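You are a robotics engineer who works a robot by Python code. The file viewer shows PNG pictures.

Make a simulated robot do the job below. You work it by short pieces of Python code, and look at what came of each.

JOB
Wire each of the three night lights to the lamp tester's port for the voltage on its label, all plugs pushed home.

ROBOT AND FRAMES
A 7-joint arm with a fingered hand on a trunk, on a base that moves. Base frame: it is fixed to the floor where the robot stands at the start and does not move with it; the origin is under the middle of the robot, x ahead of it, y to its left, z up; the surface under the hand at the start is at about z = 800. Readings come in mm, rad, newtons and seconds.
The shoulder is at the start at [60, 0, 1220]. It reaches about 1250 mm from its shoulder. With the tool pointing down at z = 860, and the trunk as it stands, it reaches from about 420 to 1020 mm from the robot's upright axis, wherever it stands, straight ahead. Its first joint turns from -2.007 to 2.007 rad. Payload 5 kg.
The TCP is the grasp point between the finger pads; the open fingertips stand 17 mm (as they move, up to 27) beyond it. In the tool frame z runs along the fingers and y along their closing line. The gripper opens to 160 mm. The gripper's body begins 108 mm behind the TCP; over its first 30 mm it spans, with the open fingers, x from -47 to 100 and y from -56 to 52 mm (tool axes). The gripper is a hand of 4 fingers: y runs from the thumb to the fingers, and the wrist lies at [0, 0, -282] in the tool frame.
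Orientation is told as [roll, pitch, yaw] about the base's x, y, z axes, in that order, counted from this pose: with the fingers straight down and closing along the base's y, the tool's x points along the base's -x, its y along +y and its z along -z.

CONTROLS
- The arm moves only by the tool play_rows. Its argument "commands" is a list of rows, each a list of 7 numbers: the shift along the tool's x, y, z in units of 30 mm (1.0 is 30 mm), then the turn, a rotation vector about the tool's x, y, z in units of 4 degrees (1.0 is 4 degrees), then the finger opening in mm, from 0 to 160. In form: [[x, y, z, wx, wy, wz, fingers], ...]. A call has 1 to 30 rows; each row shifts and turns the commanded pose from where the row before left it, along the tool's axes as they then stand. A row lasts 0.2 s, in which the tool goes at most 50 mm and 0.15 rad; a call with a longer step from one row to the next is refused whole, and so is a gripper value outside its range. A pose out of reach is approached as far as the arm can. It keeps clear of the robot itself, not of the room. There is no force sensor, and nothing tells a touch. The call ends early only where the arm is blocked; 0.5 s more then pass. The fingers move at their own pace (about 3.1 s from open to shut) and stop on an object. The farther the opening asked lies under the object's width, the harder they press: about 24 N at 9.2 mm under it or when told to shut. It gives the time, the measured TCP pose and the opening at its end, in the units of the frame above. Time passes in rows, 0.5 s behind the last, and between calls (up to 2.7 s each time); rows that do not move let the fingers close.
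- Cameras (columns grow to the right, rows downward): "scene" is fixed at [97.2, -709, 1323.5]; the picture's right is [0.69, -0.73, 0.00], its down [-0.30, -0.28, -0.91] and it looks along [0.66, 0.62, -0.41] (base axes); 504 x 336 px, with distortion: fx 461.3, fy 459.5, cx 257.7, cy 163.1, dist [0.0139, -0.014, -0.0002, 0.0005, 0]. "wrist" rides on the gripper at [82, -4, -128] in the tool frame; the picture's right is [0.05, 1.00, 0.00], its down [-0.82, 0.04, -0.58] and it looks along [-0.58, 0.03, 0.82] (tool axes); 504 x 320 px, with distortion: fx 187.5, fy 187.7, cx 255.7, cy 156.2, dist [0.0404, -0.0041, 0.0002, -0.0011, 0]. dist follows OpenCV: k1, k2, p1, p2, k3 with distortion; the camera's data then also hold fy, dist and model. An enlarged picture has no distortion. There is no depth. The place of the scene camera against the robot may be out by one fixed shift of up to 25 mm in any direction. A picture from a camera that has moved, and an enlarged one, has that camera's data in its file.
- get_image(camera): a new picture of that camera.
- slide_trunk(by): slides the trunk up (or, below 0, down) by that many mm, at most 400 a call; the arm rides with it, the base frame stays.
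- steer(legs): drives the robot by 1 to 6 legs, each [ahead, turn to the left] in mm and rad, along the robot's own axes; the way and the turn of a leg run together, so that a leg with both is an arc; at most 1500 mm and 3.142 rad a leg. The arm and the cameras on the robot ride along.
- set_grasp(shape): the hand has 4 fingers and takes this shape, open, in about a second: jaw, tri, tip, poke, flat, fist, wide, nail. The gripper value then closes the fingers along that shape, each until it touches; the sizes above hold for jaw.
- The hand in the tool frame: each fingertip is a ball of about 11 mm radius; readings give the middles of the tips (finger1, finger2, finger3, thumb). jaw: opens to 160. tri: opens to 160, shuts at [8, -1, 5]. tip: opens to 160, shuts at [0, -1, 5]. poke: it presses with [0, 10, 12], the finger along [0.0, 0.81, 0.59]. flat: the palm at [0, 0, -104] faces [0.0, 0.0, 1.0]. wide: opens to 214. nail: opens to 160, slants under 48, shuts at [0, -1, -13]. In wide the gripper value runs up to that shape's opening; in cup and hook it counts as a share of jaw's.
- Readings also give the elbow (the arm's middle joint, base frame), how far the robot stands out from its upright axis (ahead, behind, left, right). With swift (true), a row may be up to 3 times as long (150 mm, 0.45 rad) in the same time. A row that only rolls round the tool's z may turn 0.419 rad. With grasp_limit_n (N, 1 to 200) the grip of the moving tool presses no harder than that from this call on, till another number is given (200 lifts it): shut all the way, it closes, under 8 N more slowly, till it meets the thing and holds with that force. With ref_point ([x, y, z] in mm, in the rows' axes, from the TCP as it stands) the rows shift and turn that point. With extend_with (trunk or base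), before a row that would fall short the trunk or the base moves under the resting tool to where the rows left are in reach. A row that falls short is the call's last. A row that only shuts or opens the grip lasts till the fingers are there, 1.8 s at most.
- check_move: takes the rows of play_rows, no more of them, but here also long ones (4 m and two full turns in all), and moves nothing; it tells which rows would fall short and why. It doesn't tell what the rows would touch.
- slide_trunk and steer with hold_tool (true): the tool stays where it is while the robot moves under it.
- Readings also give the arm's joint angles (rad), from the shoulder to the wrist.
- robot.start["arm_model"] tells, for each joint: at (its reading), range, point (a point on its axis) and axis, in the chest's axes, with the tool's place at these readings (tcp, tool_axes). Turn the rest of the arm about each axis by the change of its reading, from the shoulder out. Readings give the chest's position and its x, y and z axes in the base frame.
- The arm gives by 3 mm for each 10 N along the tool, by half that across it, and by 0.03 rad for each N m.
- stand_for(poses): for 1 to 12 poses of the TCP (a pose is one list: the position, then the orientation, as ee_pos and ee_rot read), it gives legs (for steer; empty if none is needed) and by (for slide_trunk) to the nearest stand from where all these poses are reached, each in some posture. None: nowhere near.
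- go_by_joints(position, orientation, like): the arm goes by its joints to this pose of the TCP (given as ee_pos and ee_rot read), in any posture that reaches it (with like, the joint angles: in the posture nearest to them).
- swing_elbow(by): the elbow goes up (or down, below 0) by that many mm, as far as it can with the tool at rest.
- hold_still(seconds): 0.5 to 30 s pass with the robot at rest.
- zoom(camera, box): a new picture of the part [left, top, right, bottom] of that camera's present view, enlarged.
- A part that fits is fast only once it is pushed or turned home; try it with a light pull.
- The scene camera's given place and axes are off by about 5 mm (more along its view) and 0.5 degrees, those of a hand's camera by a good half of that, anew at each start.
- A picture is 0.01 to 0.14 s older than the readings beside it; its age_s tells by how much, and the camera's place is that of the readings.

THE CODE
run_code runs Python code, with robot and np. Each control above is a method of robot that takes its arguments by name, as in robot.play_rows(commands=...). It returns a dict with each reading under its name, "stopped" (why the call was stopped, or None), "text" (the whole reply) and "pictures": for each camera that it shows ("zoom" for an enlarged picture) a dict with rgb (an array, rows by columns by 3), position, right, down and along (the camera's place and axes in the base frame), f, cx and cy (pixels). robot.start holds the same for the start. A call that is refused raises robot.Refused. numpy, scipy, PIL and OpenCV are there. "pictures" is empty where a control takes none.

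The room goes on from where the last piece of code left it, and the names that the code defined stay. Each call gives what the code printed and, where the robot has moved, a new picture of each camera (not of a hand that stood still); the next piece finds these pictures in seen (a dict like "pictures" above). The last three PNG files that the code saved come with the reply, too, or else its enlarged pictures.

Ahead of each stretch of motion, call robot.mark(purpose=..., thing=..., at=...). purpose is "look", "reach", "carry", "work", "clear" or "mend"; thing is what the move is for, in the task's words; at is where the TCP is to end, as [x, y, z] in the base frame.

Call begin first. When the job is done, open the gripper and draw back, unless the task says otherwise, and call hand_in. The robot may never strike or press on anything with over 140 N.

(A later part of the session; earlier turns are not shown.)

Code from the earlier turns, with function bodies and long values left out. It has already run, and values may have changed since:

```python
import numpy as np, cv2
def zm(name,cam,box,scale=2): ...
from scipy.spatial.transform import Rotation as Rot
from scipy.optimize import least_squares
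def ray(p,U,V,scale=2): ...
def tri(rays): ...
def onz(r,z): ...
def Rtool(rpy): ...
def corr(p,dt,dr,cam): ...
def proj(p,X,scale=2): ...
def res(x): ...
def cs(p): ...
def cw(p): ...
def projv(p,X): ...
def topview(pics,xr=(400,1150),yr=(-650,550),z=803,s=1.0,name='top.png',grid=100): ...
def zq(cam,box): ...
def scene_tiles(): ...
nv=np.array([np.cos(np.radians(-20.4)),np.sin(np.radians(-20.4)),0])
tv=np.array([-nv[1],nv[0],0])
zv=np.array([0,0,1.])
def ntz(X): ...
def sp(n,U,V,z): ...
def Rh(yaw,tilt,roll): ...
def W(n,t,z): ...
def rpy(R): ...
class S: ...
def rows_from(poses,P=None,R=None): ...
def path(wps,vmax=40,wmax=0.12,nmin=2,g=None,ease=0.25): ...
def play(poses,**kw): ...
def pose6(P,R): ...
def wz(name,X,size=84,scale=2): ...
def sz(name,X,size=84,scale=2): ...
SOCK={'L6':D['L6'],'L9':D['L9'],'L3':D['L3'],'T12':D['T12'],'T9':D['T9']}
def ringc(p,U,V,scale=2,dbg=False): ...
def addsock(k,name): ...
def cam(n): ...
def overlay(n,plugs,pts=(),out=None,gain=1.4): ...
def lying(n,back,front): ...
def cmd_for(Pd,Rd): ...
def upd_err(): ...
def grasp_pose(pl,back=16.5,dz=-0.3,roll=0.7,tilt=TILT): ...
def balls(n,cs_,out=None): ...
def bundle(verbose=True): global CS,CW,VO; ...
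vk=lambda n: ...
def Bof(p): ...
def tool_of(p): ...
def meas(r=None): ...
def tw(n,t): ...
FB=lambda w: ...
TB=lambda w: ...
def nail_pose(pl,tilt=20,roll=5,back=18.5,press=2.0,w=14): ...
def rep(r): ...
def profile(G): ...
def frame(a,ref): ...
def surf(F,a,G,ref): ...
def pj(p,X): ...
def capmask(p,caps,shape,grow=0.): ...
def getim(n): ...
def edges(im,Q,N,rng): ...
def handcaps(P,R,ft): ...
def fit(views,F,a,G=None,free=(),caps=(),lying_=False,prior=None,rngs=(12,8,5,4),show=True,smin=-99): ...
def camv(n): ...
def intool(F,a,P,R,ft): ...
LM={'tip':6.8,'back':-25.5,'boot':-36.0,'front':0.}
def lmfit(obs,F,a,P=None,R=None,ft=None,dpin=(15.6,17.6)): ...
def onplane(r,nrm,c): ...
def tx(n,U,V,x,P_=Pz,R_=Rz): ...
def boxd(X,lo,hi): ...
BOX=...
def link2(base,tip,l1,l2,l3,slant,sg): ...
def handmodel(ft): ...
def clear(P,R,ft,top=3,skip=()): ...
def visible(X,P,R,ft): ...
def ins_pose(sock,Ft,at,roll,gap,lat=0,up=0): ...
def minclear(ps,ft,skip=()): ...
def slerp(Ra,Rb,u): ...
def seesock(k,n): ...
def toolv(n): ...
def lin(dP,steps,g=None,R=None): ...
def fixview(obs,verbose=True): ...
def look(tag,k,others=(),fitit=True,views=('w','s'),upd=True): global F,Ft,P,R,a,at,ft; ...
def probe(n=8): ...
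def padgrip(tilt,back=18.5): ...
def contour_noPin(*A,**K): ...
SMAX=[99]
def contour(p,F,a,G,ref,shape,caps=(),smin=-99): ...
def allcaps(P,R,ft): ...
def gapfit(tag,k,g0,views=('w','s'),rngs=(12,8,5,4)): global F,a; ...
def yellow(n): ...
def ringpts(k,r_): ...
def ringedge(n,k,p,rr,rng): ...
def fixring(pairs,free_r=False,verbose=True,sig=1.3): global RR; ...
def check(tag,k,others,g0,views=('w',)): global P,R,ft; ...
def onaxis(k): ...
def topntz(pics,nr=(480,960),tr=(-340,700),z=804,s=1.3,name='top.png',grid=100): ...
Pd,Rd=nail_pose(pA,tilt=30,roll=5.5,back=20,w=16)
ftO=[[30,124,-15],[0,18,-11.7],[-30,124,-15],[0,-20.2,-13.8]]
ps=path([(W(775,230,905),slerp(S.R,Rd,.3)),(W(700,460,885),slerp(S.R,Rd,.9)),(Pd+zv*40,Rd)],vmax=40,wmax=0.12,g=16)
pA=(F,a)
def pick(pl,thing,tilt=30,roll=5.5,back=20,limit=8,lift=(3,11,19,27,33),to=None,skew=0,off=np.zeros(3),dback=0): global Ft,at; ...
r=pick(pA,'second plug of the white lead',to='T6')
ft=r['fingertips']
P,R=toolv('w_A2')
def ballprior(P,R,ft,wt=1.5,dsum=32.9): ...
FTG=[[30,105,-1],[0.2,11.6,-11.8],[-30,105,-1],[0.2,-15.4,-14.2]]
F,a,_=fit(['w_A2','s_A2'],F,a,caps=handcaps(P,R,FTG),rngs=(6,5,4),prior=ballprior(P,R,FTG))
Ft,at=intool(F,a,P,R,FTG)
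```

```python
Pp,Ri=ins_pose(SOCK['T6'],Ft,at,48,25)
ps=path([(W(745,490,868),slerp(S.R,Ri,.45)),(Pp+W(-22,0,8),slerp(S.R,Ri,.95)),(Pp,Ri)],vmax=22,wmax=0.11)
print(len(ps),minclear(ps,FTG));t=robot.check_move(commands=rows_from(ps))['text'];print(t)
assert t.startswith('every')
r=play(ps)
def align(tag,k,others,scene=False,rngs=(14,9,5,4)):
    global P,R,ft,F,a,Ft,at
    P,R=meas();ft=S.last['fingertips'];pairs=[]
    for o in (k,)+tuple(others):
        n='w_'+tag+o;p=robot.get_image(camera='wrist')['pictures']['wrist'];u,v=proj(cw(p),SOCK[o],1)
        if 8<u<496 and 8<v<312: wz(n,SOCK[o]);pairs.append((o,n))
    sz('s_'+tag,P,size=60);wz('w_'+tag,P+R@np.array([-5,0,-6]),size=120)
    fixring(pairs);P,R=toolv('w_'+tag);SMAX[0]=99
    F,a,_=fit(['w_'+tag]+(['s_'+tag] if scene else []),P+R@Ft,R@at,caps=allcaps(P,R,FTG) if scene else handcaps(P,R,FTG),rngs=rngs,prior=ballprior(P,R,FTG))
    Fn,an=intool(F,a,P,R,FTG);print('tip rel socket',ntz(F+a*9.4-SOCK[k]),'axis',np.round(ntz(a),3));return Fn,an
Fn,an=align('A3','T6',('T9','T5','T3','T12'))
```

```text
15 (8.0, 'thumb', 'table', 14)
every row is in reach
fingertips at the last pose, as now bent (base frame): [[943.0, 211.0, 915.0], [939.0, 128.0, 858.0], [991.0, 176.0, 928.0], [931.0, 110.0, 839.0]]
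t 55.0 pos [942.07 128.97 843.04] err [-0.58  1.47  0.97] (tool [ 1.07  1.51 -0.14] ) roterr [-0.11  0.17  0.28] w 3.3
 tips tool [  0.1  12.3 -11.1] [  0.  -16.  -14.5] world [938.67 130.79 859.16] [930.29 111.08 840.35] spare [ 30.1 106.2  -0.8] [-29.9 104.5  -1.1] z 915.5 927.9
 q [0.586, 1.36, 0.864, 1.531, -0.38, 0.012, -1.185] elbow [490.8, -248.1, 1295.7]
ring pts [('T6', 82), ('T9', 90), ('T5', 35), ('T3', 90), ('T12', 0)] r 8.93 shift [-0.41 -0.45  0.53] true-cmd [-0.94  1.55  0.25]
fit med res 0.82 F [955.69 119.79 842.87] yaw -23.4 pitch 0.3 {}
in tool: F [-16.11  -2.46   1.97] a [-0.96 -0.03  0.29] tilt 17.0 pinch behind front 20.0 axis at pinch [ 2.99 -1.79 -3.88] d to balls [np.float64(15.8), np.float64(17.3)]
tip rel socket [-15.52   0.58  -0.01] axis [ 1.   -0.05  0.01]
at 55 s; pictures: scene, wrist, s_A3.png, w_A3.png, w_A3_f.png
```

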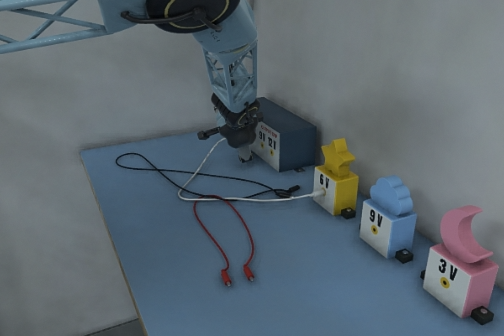

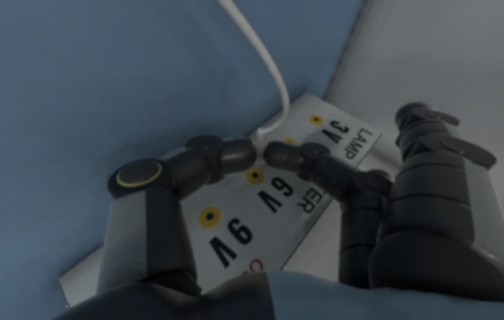

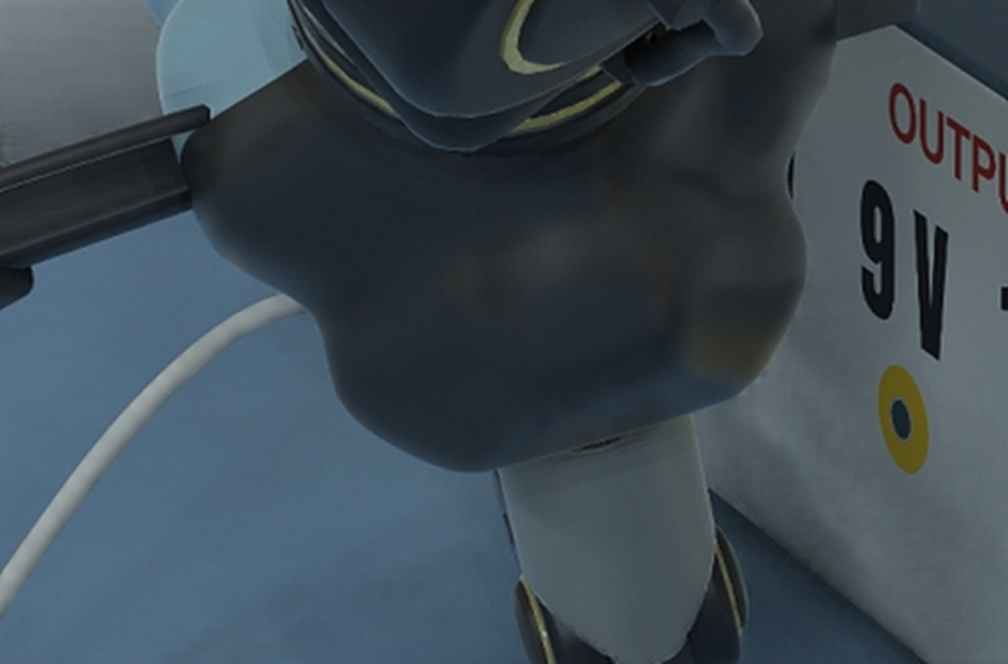

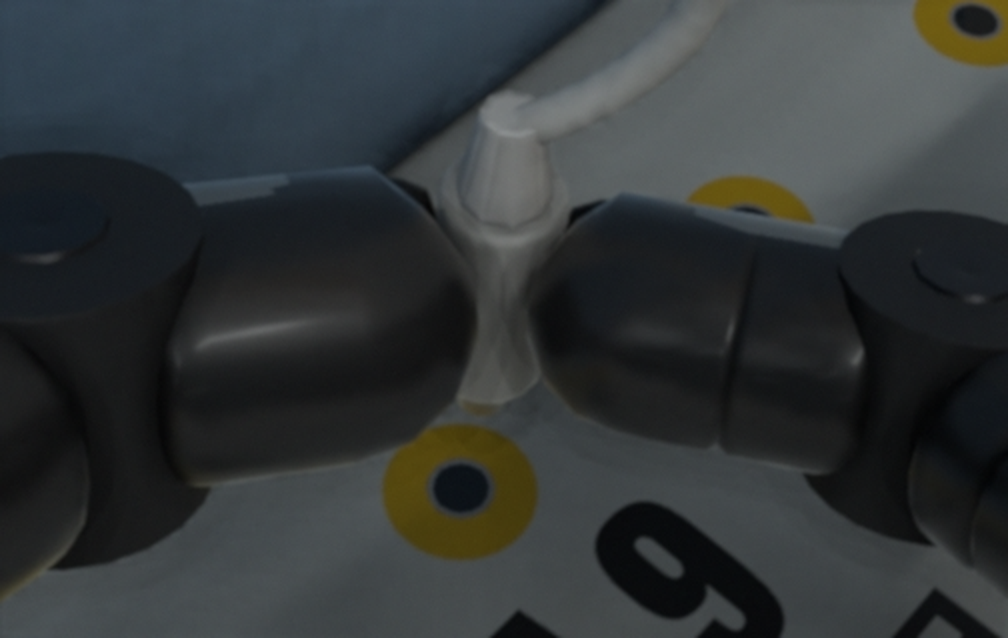

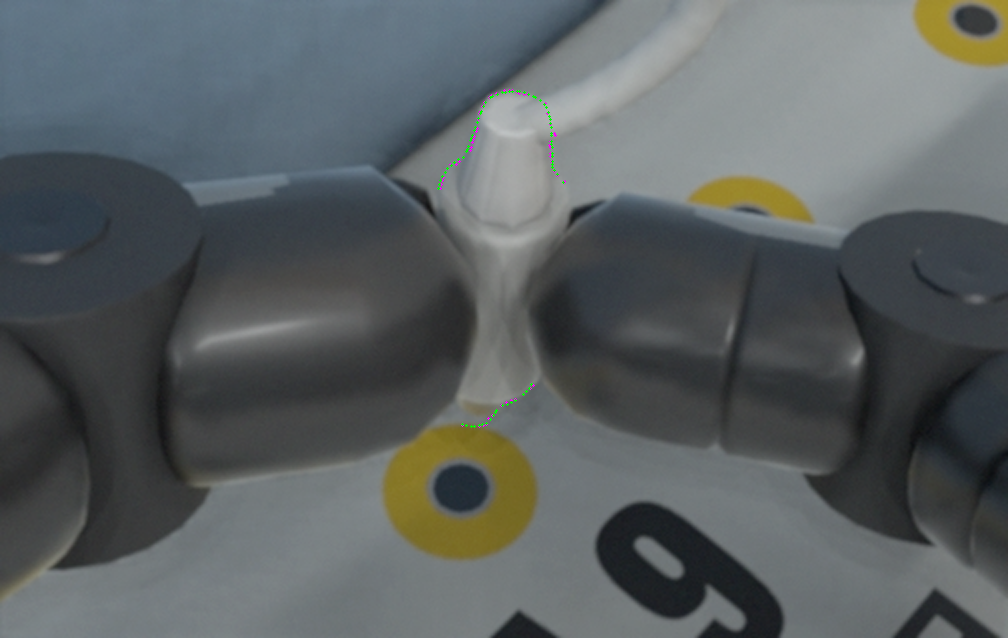

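```python
wz('w_A3z',P+R@np.array([-3,0,-3]),size=76)
overlay('w_A3z',[(P+R@Ft,R@at)],[SOCK['T6'],SOCK['T6']-nv*16],gain=2.0)
F,a,_=fit(['w_A3z'],P+R@Ft,R@at,caps=handcaps(P,R,FTG),rngs=(6,5,4),prior=ballprior(P,R,FTG))
Fn,an=intool(F,a,P,R,FTG);print('tip rel socket',ntz(F+a*9.4-SOCK['T6']),'axis',np.round(ntz(a),3))
print('with earlier in-hand pose',ntz(P+R@(Ft+at*9.4)-SOCK['T6']),ntz(R@at))
```

```text
fit med res 0.45 F [956.   120.96 842.92] yaw -20.3 pitch -0.0 {}
in tool: F [-15.71  -1.61   2.74] a [-0.94 -0.    0.34] tilt 19.6 pinch behind front 20.3 axis at pinch [ 3.38 -1.59 -4.05] d to balls [np.float64(15.6), np.float64(17.4)]
tip rel socket [-15.63   2.31  -0.  ] axis [ 1.  0. -0.]
with earlier in-hand pose [-16.51   1.68   0.19] [ 1.    0.01 -0.  ]
at 55 s; pictures: w_A3z.png, w_A3z_o.png, w_A3z_f.png
```

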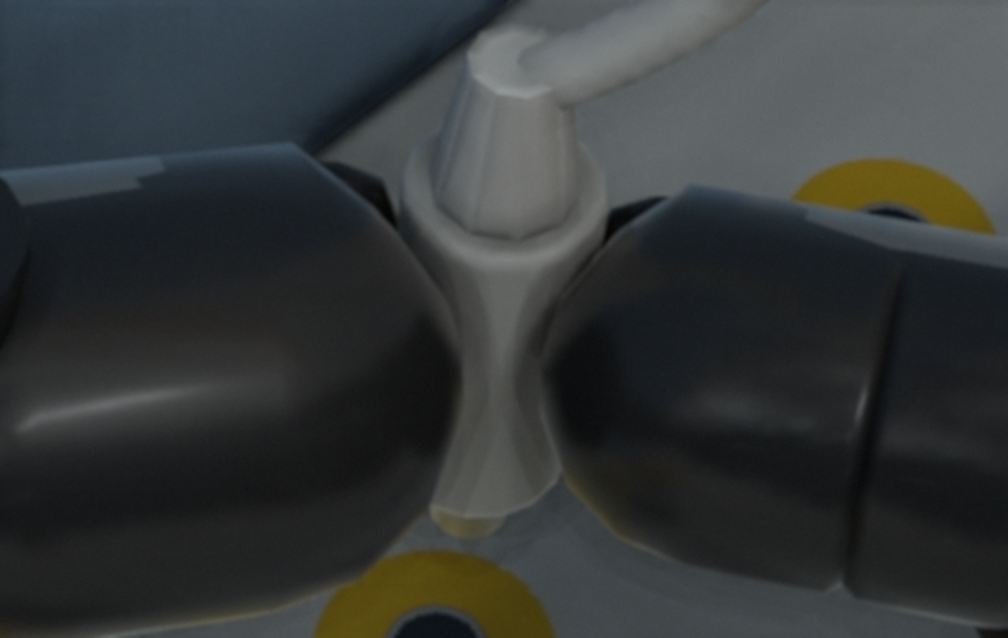

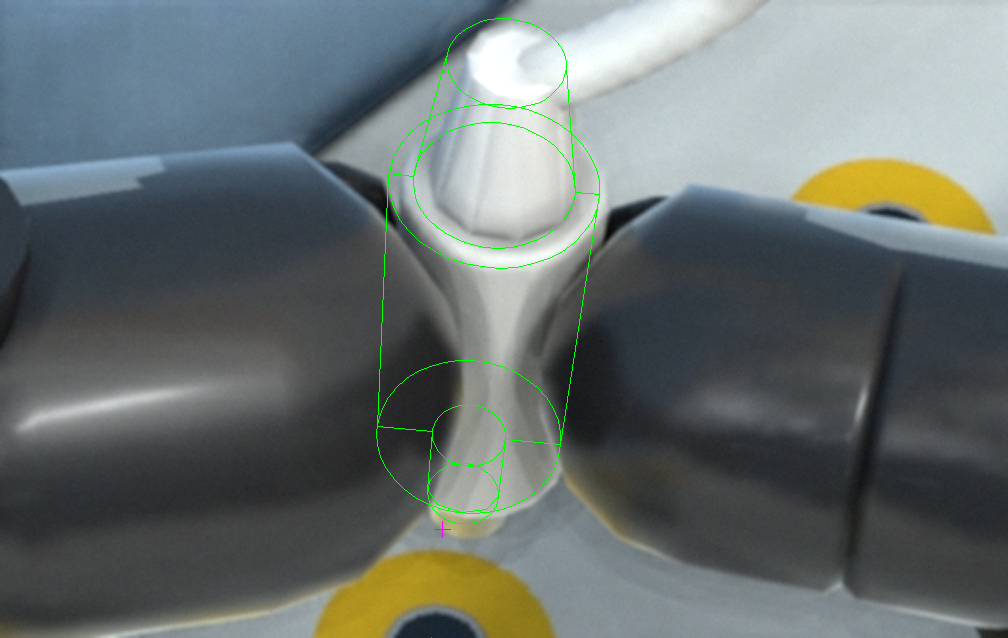

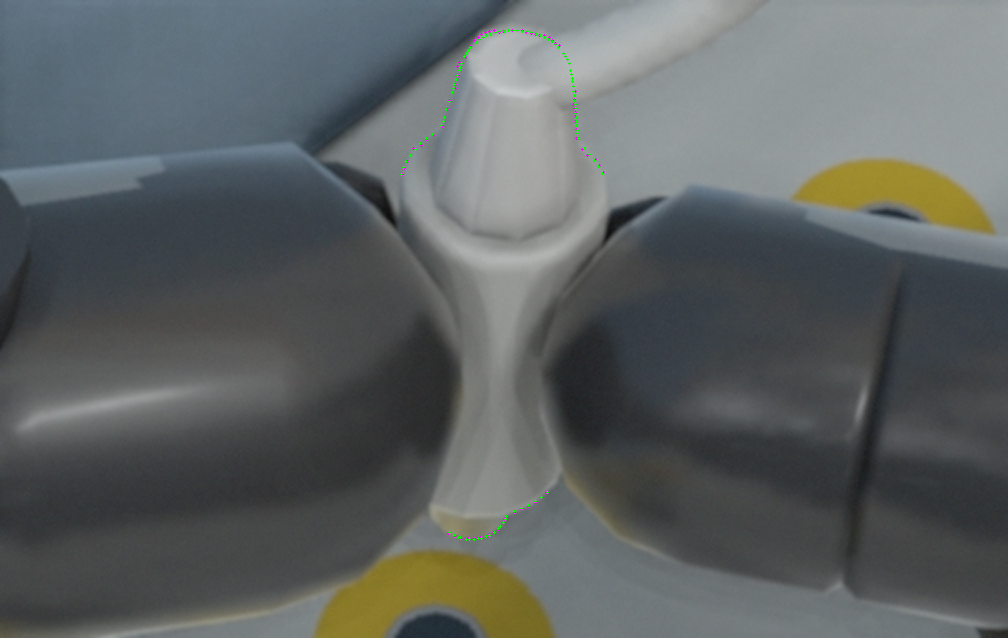

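```python
Ft,at=Fn,an
def slidein(d,depth):
    """d: tip relative to the socket (n,t,z); goes on the axis in the first part, then to the commanded depth"""
    P_=S.P.copy();c=W(0,-d[1],-d[2]);L=-d[0]
    ns=[L*.25,L*.55,L-3.5,L-1]+list(L+np.linspace(1,depth,4))
    return [(P_+nv*n_+c*min(1,(i+1)/2),S.R,S.g) for i,n_ in enumerate(ns)]
robot.mark(purpose='work',thing='white plug into the 6V port of the tester',at=[float(v) for v in S.P+nv*22])
ps=slidein([-15.7,2.1,0],7.0);r=play(ps+[ps[-1]])
check('A4','T6',('T9','T3'),5.5)
wz('w_A4z',SOCK['T6'],size=50);
```

```text
t 57.3 pos [961.61 119.05 843.07] err [-1.59  1.43  1.  ] (tool [ 1.84  1.27 -0.75] ) roterr [-0.18  0.14  0.26] w 3.6
 tips tool [ -0.7  10.9 -11.7] [  0.  -16.  -14.5] world [958.18 119.23 858.7 ] [949.82 101.15 840.39] spare [29.6 97.3  2.4] [-29.1  99.8   2.6] z 906.9 921.9
 q [0.586, 1.386, 0.885, 1.464, -0.393, 0.065, -1.196] elbow [490.0, -244.0, 1284.4]
ring pts [('T6', 27), ('T9', 90), ('T3', 90)] r 8.93 shift [ 0.4  -0.65  0.48] true-cmd [-1.97  1.65  0.77]
fit med res 0.05 F [973.72 111.96 842.94] yaw -20.5 pitch -0.4 {}
in tool: F [-13.84  -2.15   2.27] a [-0.94 -0.01  0.34] tilt 19.7 pinch behind front 17.9 axis at pinch [ 2.99 -2.01 -3.77] d to balls [np.float64(15.6), np.float64(17.9)]
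A4 front face rel socket [-5.29  0.02  0.02] axis [ 1.   -0.   -0.01]
at 57 s; pictures: scene, wrist, w_A4.png, w_A4_f.png, w_A4z.png
```

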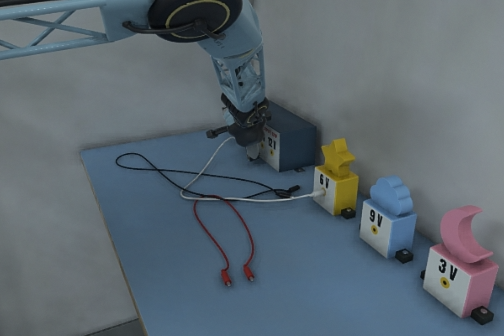

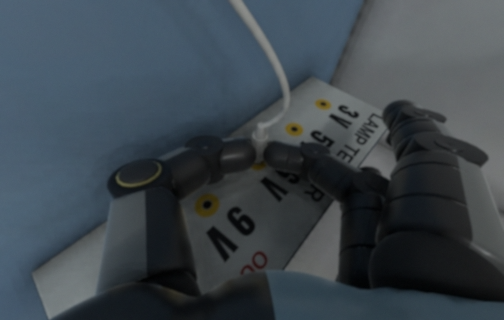

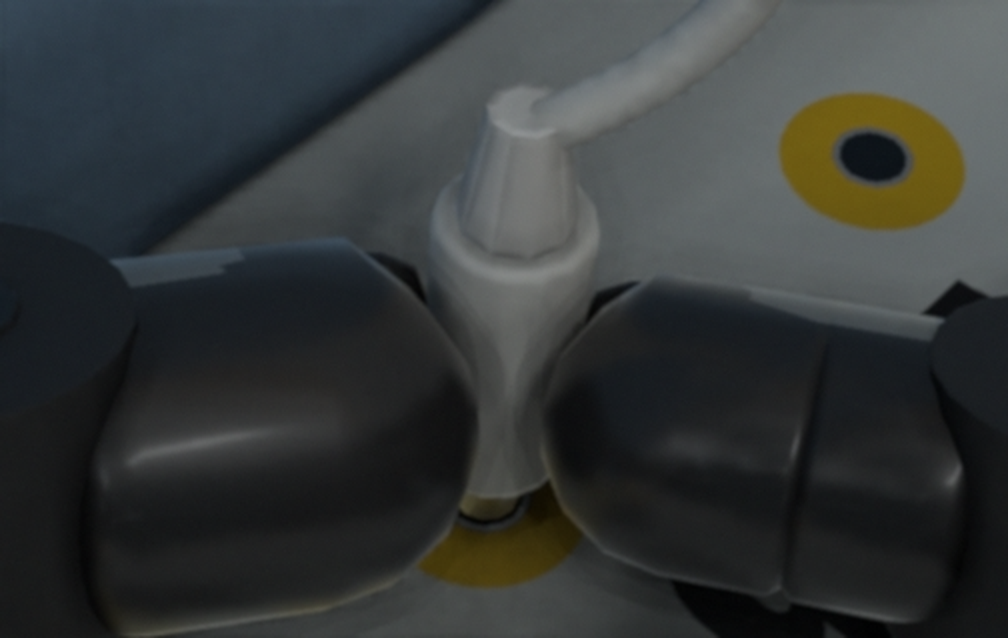

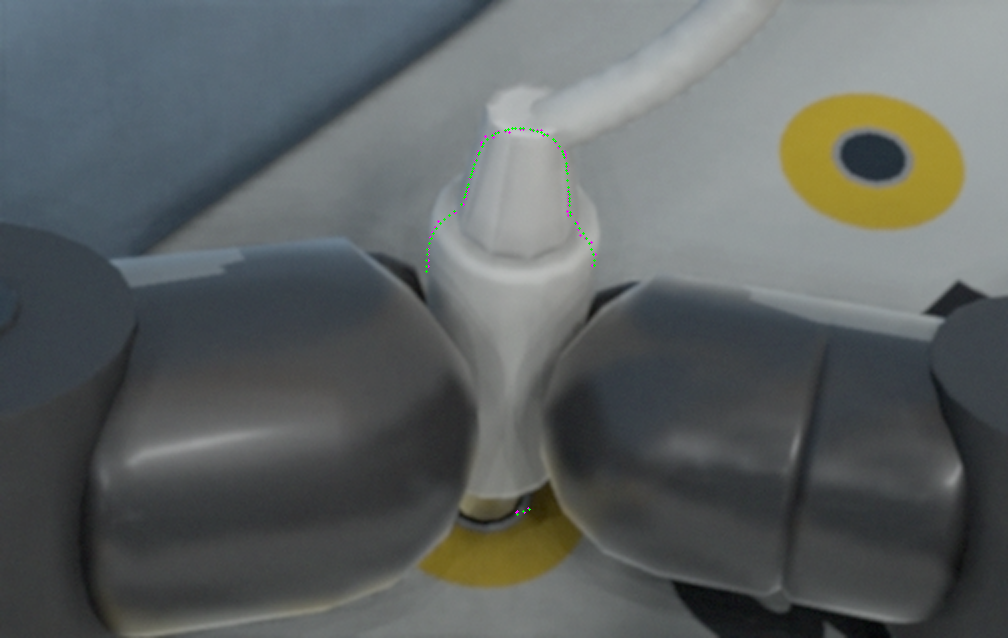

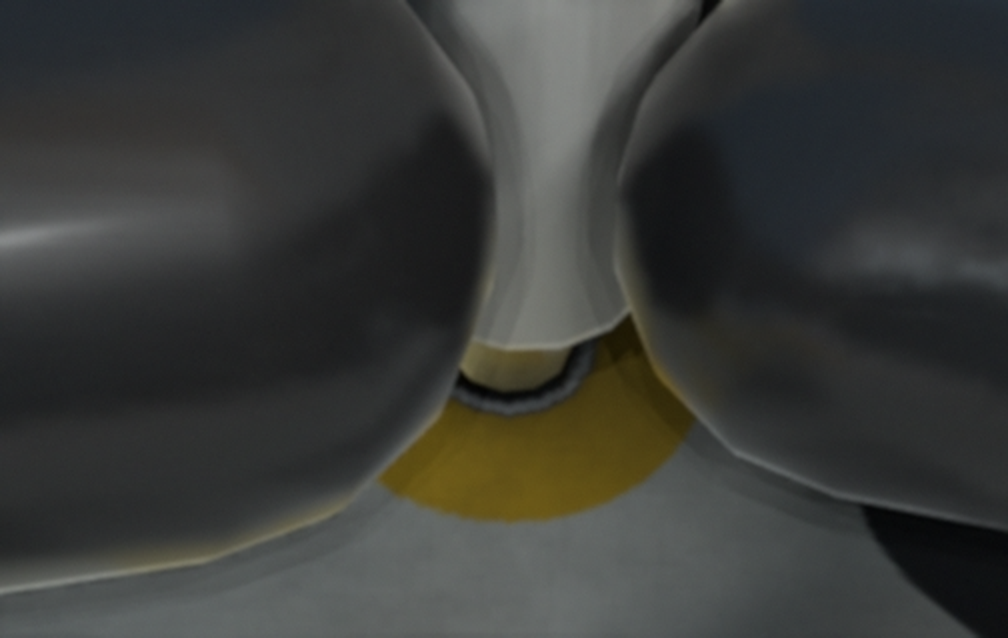

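```python
def lmsock(k,obs,g0=6.):
    """plug pivoting in the socket's mouth: gap, yaw, pitch from landmarks"""
    def un(x):
        a2=nv+x[1]*tv+x[2]*zv;a2/=np.linalg.norm(a2);return SOCK[k]-a2*x[0]+x[3]*tv+x[4]*zv,a2
    def res(x):
        F2,a2=un(x);r=[]
        for n,kk,U,V in obs:
            if kk=='rim':
                p=camv(n);d=p['position']-F2;up=d-a2*(d@a2);up/=np.linalg.norm(up)
                q=max((proj(p,F2+a2*s_+up*r_) for s_,r_ in ((0,5.4),(-.6,5.95))),key=lambda q:q[1]);r.append((q[1]-V)/2)
            else: r+=list((proj(camv(n),F2+a2*LM[kk])-[U,V])/2.5)
        return np.r_[r,x[3]/.25,x[4]/.25,x[1]*2,x[2]*2]
    s=least_squares(res,[g0,0,0,0,0]);print('gap',s.x[0].round(2),'yaw',np.degrees(s.x[1]).round(1),'pitch',np.degrees(s.x[2]).round(1),'off',s.x[3:],'res',np.round(s.fun,1));return un(s.x)
P,R=toolv('w_A4')
F,a=lmsock('T6',[('w_A4','boot',525,111),('w_A4','back',514,228),('w_A4z','rim',520,350)]);intool(F,a,P,R,FTG)
print(clear(P,R,ft,4))
```

```text
gap 7.16 yaw -2.4 pitch 1.6 off [0.01 0.01] res [ 0.2  1.1 -0.2 -1.7  0.2  0.   0.  -0.1  0.1]
in tool: F [-11.96  -2.1    1.98] a [-0.96 -0.01  0.29] tilt 16.7 pinch behind front 15.9 axis at pinch [ 3.32 -1.96 -2.6 ] d to balls [np.float64(16.7), np.float64(18.0)]
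[(1.8, 'front', 'tester'), (8.7, 'thumb', 'table'), (10.7, 'thumb', 'tester'), (10.9, 'finger', 'tester')]
at 57 s; pictures: none, as the robot has not moved
```

```python
Pn=S.P+W(5.0,-0.5,0.3)
ps=[(S.P,S.R,0)]*4+[((S.P+Pn)/2,S.R,0),(Pn,S.R,0),(Pn,S.R,0),(Pn,S.R,0)]
r=play(ps,grasp_limit_n=24)
def shots(tag,k,others):
    global P,R,ft
    P,R=meas();ft=S.last['fingertips'];pairs=[]
    for o in others:
        n='w_'+tag+o;p=robot.get_image(camera='wrist')['pictures']['wrist'];u,v=proj(cw(p),SOCK[o],1)
        if 8<u<496 and 8<v<312: wz(n,SOCK[o]);pairs.append((o,n))
    wz('w_'+tag,SOCK[k]-nv*22,size=96);wz('w_'+tag+'z',SOCK[k],size=50)
    fixring([(k,'w_'+tag+'z')]+pairs);P,R=toolv('w_'+tag)
shots('A5','T6',('T9','T3','T5'))
```

```text
t 59.1 pos [963.99 118.7  841.91] err [-3.71  3.3  -0.47] (tool [4.91 0.86 0.02] ) roterr [0.04 0.21 0.36] w 0.7
 tips tool [ -0.3   9.6 -12.4] [ -0.6 -16.9 -12.3] world [959.57 117.85 856.93] [953.73 101.09 837.25] spare [29.9 95.   4.9] [-30.2  97.4   3.8] z 902.7 918.6
 q [0.588, 1.395, 0.892, 1.452, -0.396, 0.075, -1.199] elbow [490.3, -248.7, 1282.0]
ring pts [('T6', 21), ('T9', 90), ('T3', 90), ('T5', 90)] r 8.93 shift [0.84 0.83 0.05] true-cmd [-4.17  1.94  0.6 ]
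at 59 s; pictures: scene, wrist, w_A5T5.png, w_A5.png, w_A5z.png
```

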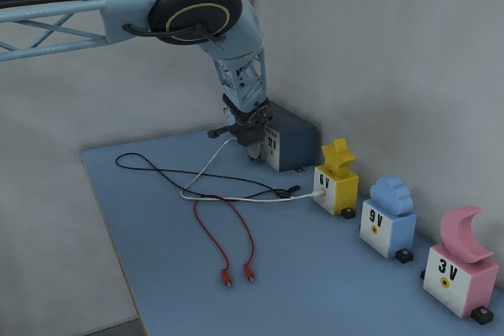

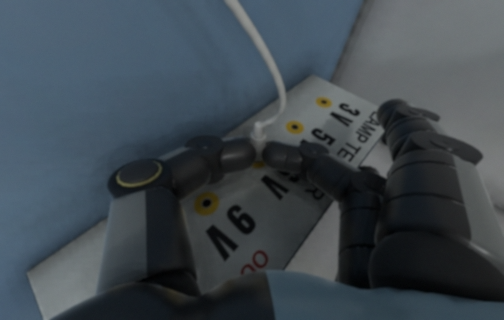

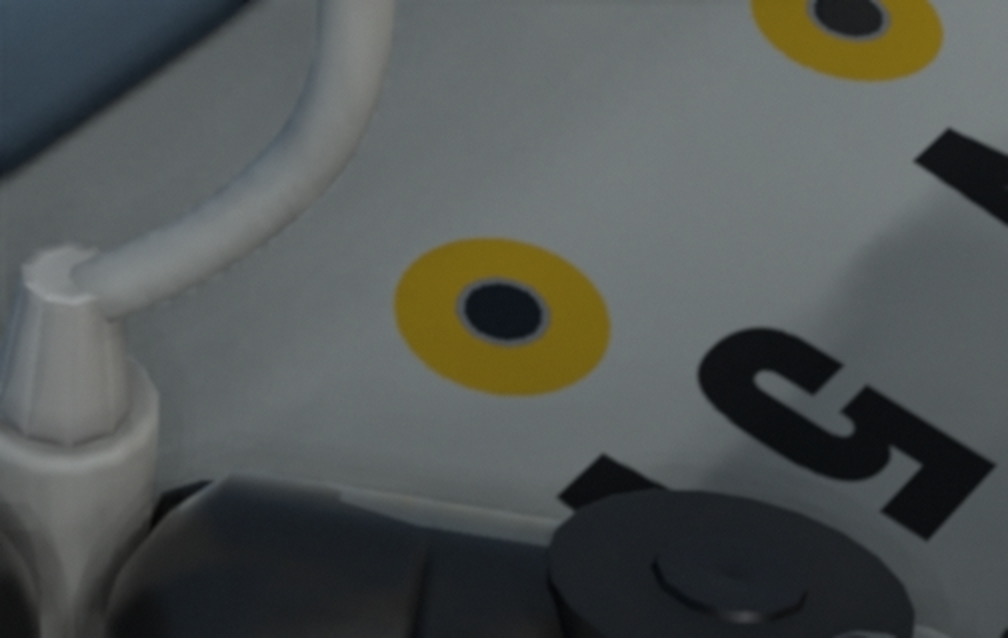

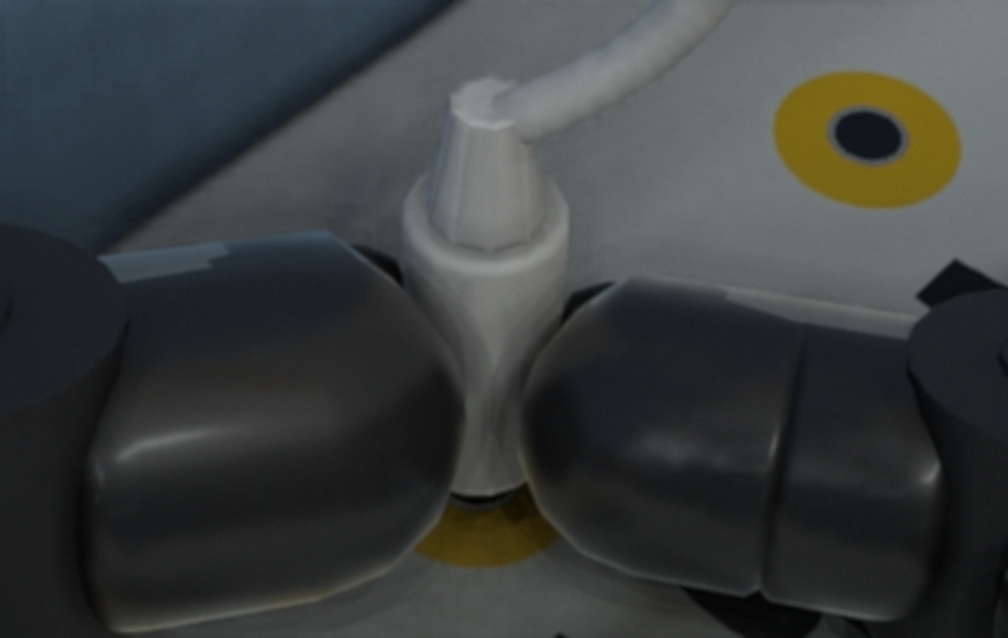

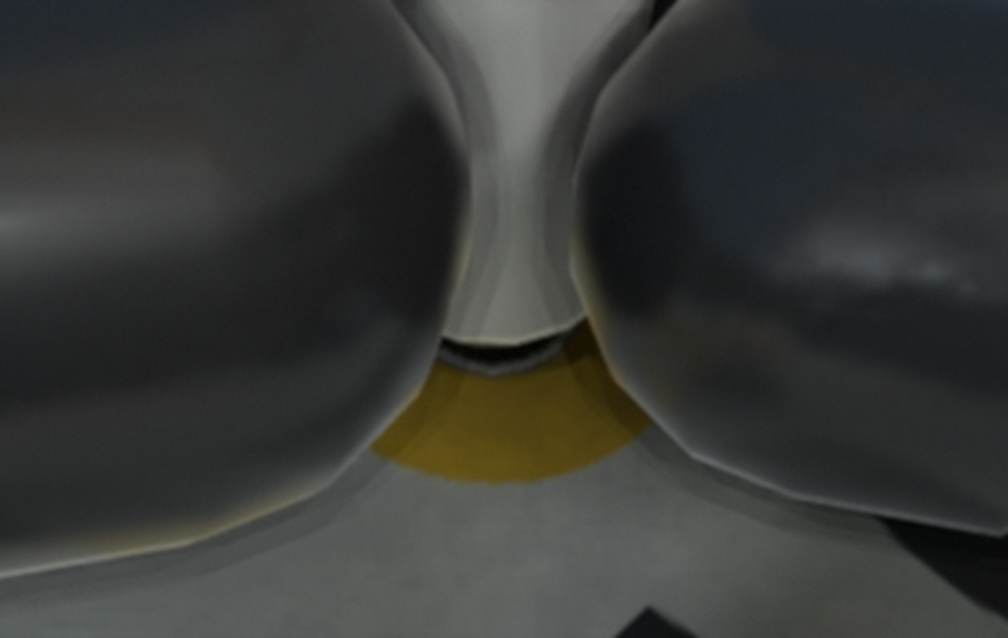

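```python
F,a=lmsock('T6',[('w_A5','boot',484,103),('w_A5','back',487,222),('w_A5z','rim',500,345)]);intool(F,a,P,R,FTG)
def padgrip(tilt,back=18.5,skew=0.):
    a_=np.array([-np.cos(np.radians(tilt)),0,np.sin(np.radians(tilt))])*np.cos(np.radians(skew))+np.array([0,0.02-np.sin(np.radians(skew)),0]);a_/=np.linalg.norm(a_)
    return np.array([0.2,-0.6,-12.8])+a_*back,a_
ftO=[[30,124,-15],[0,17.5,-11.7],[-30,124,-15],[0,-19.7,-13.8]]
ftS=[[30,96,4],[0,10.5,-11.7],[-30,96,4],[0,-14,-13.8]]
for tilt in (10,20,30):
  for skew in (0,4,7):
    for ro in (10,25,35,40):
        Fq,aq=padgrip(tilt,36,skew);Pq,Rq=ins_pose(SOCK['T6'],Fq,aq,ro,0)
        print(tilt,skew,ro,clear(Pq,Rq,ftS,2),clear(Pq-nv*5,Rq,ftO,1))
```

```text
gap 4.58 yaw -0.7 pitch 4.1 off [0.08 0.09] res [ 0.9  1.2 -1.3 -1.8  0.3  0.3  0.3 -0.   0.1]
in tool: F [-11.72  -2.21   2.  ] a [-0.96  0.04  0.28] tilt 16.1 pinch behind front 15.6 axis at pinch [ 3.24 -2.87 -2.33] d to balls [np.float64(17.5), np.float64(17.5)]
10 0 10 [(-10.3, 'front', 'tester'), (22.3, 'finger', 'tester')] [(-2.6, 'front', 'tester')]
10 0 25 [(-10.3, 'front', 'tester'), (10.9, 'palm', 'tester')] [(-2.6, 'front', 'tester')]
10 0 35 [(-10.3, 'front', 'tester'), (7.6, 'palm', 'tester')] [(3.2, 'front', 'tester')]
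10 0 40 [(-10.3, 'front', 'tester'), (7.3, 'palm', 'tester')] [(4.2, 'thumb', 'table')]
10 4 10 [(-3.5, 'front', 'tester'), (19.9, 'thumb', 'tester')] [(6.2, 'front', 'tester')]
10 4 25 [(-3.5, 'front', 'tester'), (8.7, 'palm', 'tester')] [(6.2, 'front', 'tester')]
10 4 35 [(-3.5, 'front', 'tester'), (4.5, 'palm', 'tester')] [(7.6, 'thumb', 'table')]
10 4 40 [(-3.5, 'front', 'tester'), (4.5, 'palm', 'tester')] [(4.2, 'thumb', 'table')]
10 7 10 [(1.7, 'front', 'tester'), (18.0, 'thumb', 'tester')] [(12.8, 'front', 'tester')]
10 7 25 [(1.7, 'front', 'tester'), (7.3, 'palm', 'tester')] [(11.2, 'palm', 'tester')]
10 7 35 [(1.7, 'front', 'tester'), (2.2, 'palm', 'tester')] [(7.2, 'palm', 'tester')]
10 7 40 [(1.7, 'front', 'tester'), (2.2, 'palm', 'tester')] [(4.3, 'thumb', 'table')]
20 0 10 [(-11.8, 'front', 'tester'), (21.5, 'rear', 'table')] [(-0.8, 'front', 'tester')]
20 0 25 [(-11.8, 'front', 'tester'), (16.9, 'thumb', 'table')] [(-0.8, 'front', 'tester')]
20 0 35 [(-11.8, 'front', 'tester'), (10.6, 'thumb', 'table')] [(7.4, 'thumb', 'table')]
20 0 40 [(-11.8, 'front', 'tester'), (7.7, 'thumb', 'table')] [(4.0, 'thumb', 'table')]
20 4 10 [(-5.0, 'front', 'tester'), (21.1, 'thumb', 'tester')] [(7.9, 'front', 'tester')]
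20 4 25 [(-5.0, 'front', 'tester'), (16.8, 'thumb', 'table')] [(7.9, 'front', 'tester')]
20 4 35 [(-5.0, 'front', 'tester'), (10.6, 'thumb', 'table')] [(7.3, 'thumb', 'table')]
20 4 40 [(-5.0, 'front', 'tester'), (7.6, 'thumb', 'table')] [(3.9, 'thumb', 'table')]
20 7 10 [(0.2, 'front', 'tester'), (19.2, 'thumb', 'tester')] [(14.5, 'front', 'tester')]
20 7 25 [(0.2, 'front', 'tester'), (16.9, 'thumb', 'table')] [(14.5, 'front', 'tester')]
20 7 35 [(0.2, 'front', 'tester'), (10.6, 'thumb', 'table')] [(7.3, 'thumb', 'table')]
20 7 40 [(0.2, 'front', 'tester'), (7.6, 'thumb', 'table')] [(4.0, 'thumb', 'table')]
30 0 10 [(-12.2, 'front', 'tester'), (18.0, 'rear', 'table')] [(1.8, 'front', 'tester')]
30 0 25 [(-12.2, 'front', 'tester'), (16.5, 'thumb', 'table')] [(1.9, 'front', 'tester')]
30 0 35 [(-12.2, 'front', 'tester'), (10.2, 'thumb', 'table')] [(7.0, 'thumb', 'table')]
30 0 40 [(-12.2, 'front', 'tester'), (7.3, 'thumb', 'table')] [(3.7, 'thumb', 'table')]
30 4 10 [(-5.4, 'front', 'tester'), (17.8, 'rear', 'table')] [(10.5, 'front', 'tester')]
30 4 25 [(-5.4, 'front', 'tester'), (16.4, 'thumb', 'table')] [(10.7, 'front', 'tester')]
30 4 35 [(-5.4, 'front', 'tester'), (10.1, 'thumb', 'table')] [(6.9, 'thumb', 'table')]
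30 4 40 [(-5.4, 'front', 'tester'), (7.2, 'thumb', 'table')] [(3.5, 'thumb', 'table')]
30 7 10 [(-0.2, 'front', 'tester'), (17.6, 'rear', 'table')] [(17.1, 'front', 'tester')]
30 7 25 [(-0.2, 'front', 'tester'), (16.4, 'thumb', 'table')] [(14.0, 'thumb', 'table')]
30 7 35 [(-0.2, 'front', 'tester'), (10.1, 'thumb', 'table')] [(6.9, 'thumb', 'table')]
30 7 40 [(-0.2, 'front', 'tester'), (7.2, 'thumb', 'table')] [(3.5, 'thumb', 'table')]
at 59 s; pictures: none, as the robot has not moved
```

```python
def behind(k,gap,tilt,roll,skew,off,preload,thing,back=38.):
    Fq,aq=padgrip(tilt,back,skew);Pq,Rq=ins_pose(SOCK[k],Fq,aq,roll,gap,up=-0.5)
    robot.mark(purpose='work',thing=thing,at=[float(v) for v in Pq])
    S0=S.P.copy();P1=S.P-nv*preload;ps=[(P1,S.R,14),(P1,S.R,14)];S.P=P1
    Pq=Pq-off;mid=P1+(Pq-P1)*0.5;mid=mid+zv*(P1[2]-mid[2])*0.5
    ps+=path([(mid,slerp(S.R,Rq,.55)),(Pq,Rq)],vmax=8,wmax=0.1,g=14);S.P=S0
    return ps
ps=behind('T6',4.6,22,30,8,W(-0.7,1.3,0.3),3.2,'white plug home in the 6V port')
print(len(ps),[clear(p,R_,ftO,1)[0] for p,R_,g in ps])
r=play(ps)
check('A6','T6',('T9','T3','T5'),4.6)
```

```text
7 [(6.0, 'thumb', 'table'), (6.0, 'thumb', 'table'), (7.3, 'thumb', 'table'), (9.8, 'thumb', 'table'), (11.4, 'thumb', 'table'), (10.6, 'thumb', 'table'), (10.0, 'thumb', 'table')]
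t 60.8 pos [944.39 129.85 833.85] err [-1.53  1.58  1.35] (tool [ 1.4   1.72 -1.31] ) roterr [0.03 0.06 0.04] w 14.1
 tips tool [  0.2  17.  -12. ] [ -0.7 -20.  -13.6] world [941.14 140.24 851.59] [934.11 107.97 834.8 ] spare [ 30.4 124.3 -15.1] [-29.5 125.3 -14.4] z 895.9 918.5
 q [0.29, 1.15, 0.503, 1.513, -0.335, 0.007, -1.087] elbow [515.9, -115.5, 1391.1]
ring pts [('T6', 64), ('T9', 90), ('T3', 71), ('T5', 0)] r 8.93 shift [0.73 0.36 0.85] true-cmd [-0.68  1.16  0.17]
fit med res 0.48 F [972.91 111.65 842.6 ] yaw -20.1 pitch 0.6 {}
in tool: F [-33.7   -5.13   0.39] a [-0.92 -0.11  0.37] tilt 21.5 pinch behind front 36.1 axis at pinch [ -0.31  -1.26 -12.89] d to balls [np.float64(18.2), np.float64(18.6)]
A6 front face rel socket [-5.94 -0.56 -0.32] axis [1.   0.01 0.01]
at 63 s; pictures: scene, wrist, s_A6.png, w_A6.png, w_A6_f.png
```

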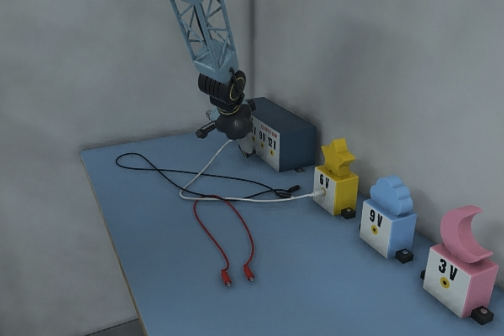

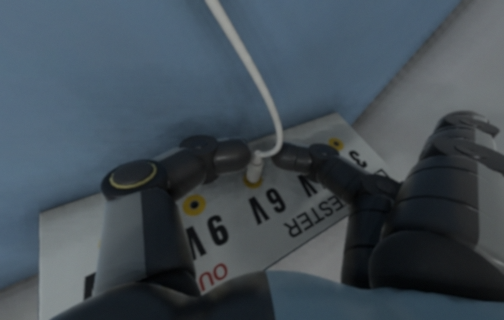

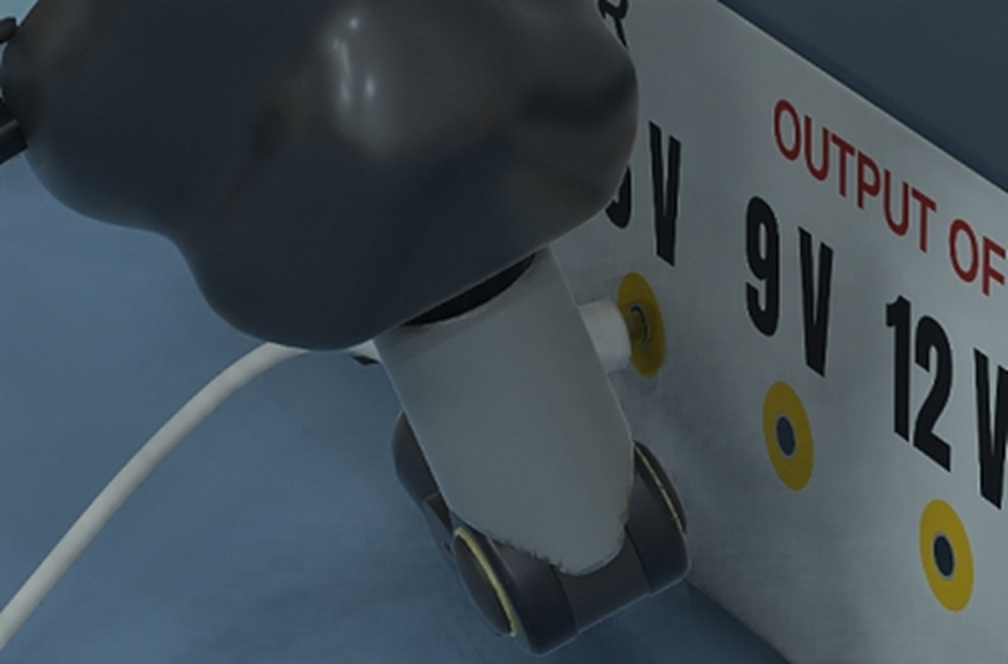

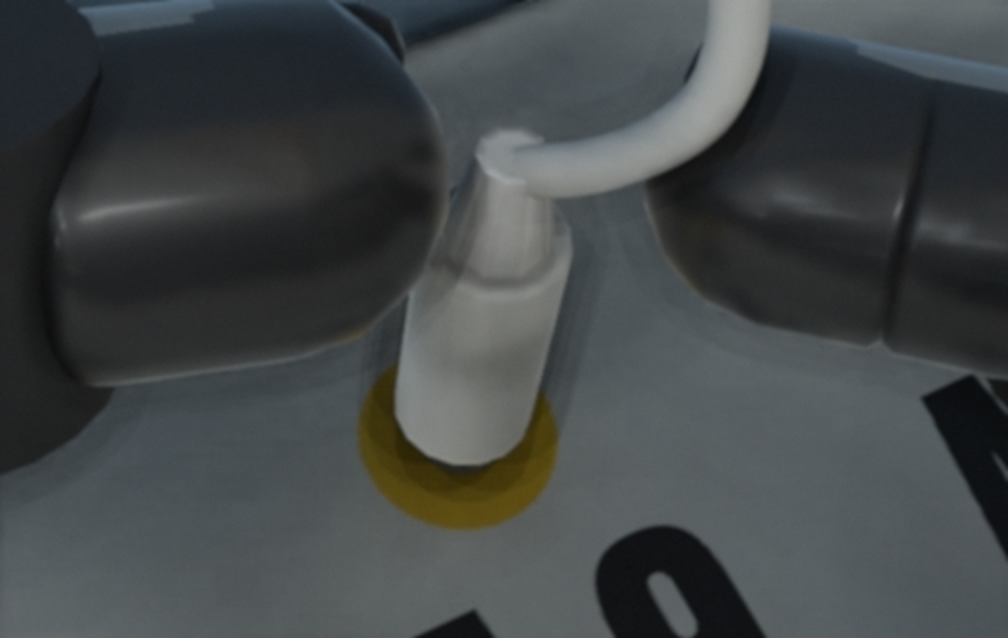

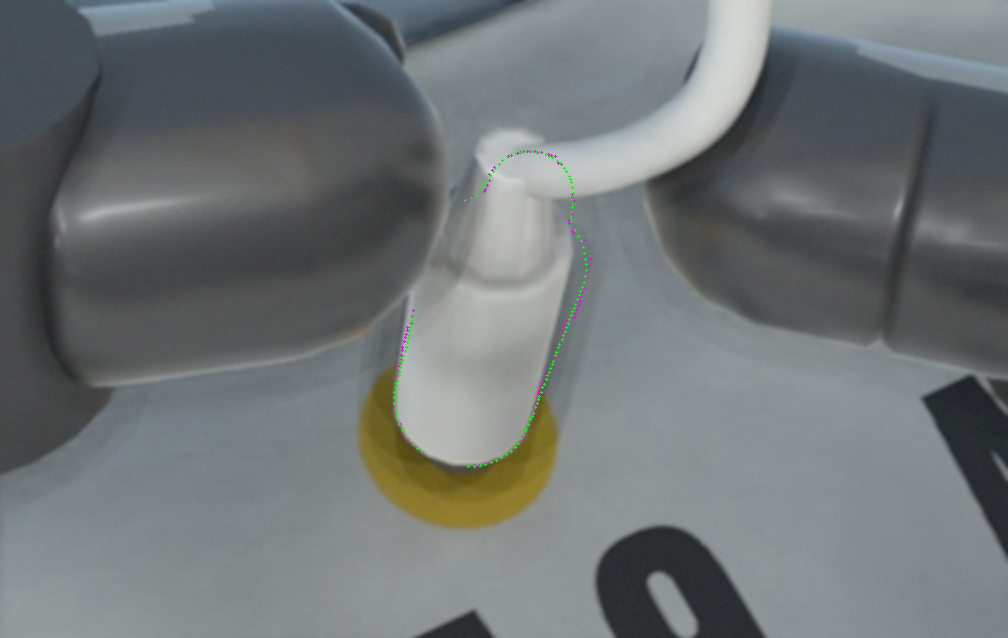

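```python
P,R=toolv('w_A6')
F,a=lmsock('T6',[('w_A6','boot',511,156),('w_A6','back',494,243),('w_A6','rim',470,464)]);Fn,an=intool(F,a,P,R,ftO)
def pushhome(k,dist,shift=np.zeros(3),limit=10):
    robot.mark(purpose='work',thing='plug home in socket '+k,at=[float(v) for v in S.P+nv*dist])
    Pc=S.P+shift
    ps=[(Pc,S.R,0),(Pc,S.R,0),(Pc,S.R,0)]+[(Pc+nv*dist*u,S.R,0) for u in (.27,.54,.8,1,1)]
    return play(ps,grasp_limit_n=limit)
Bt=Fn-an*34;sh=R@np.array([0,(Bt[1]+0.8)*0.8,0]);print('boot in tool',Bt,'shift',ntz(sh))
r=pushhome('T6',10.5,sh)
shots('A7','T6',('T9','T3'))
sz('s_A7',SOCK['T6']-nv*20,size=50);
```

```text
gap 4.55 yaw 0.6 pitch 5.7 off [-0.02 -0.02] res [-0.2  0.6  0.3 -0.9  0.3 -0.1 -0.1  0.   0.2]
in tool: F [-34.89  -4.95   1.27] a [-0.95 -0.06  0.3 ] tilt 17.4 pinch behind front 37.7 axis at pinch [ 0.97 -2.75 -9.97] d to balls [np.float64(20.3), np.float64(17.4)]
boot in tool [-2.51 -2.97 -8.88] shift [ 0.2  -1.49 -0.86]
t 65.4 pos [949.87 125.09 831.44] err [-5.57  1.94 -0.21] (tool [ 5.49  0.47 -2.09] ) roterr [-0.21  0.21 -0.16] w 1.5
 tips tool [ -0.5   9.1 -12.3] [ -0.2 -16.  -13.8] world [945.61 128.46 845.75] [939.76 106.78 834.45] spare [ 29.7 107.3  -1.3] [-29.4 108.7  -1.9] z 874.1 897.6
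 q [0.288, 1.161, 0.501, 1.491, -0.337, 0.023, -1.087] elbow [521.2, -112.3, 1385.8]
ring pts [('T6', 65), ('T9', 82), ('T3', 90)] r 8.93 shift [ 0.76 -0.88  1.59] true-cmd [-5.16  1.5  -1.11]
at 65 s; pictures: scene, wrist, w_A7.png, w_A7z.png, s_A7.png
```

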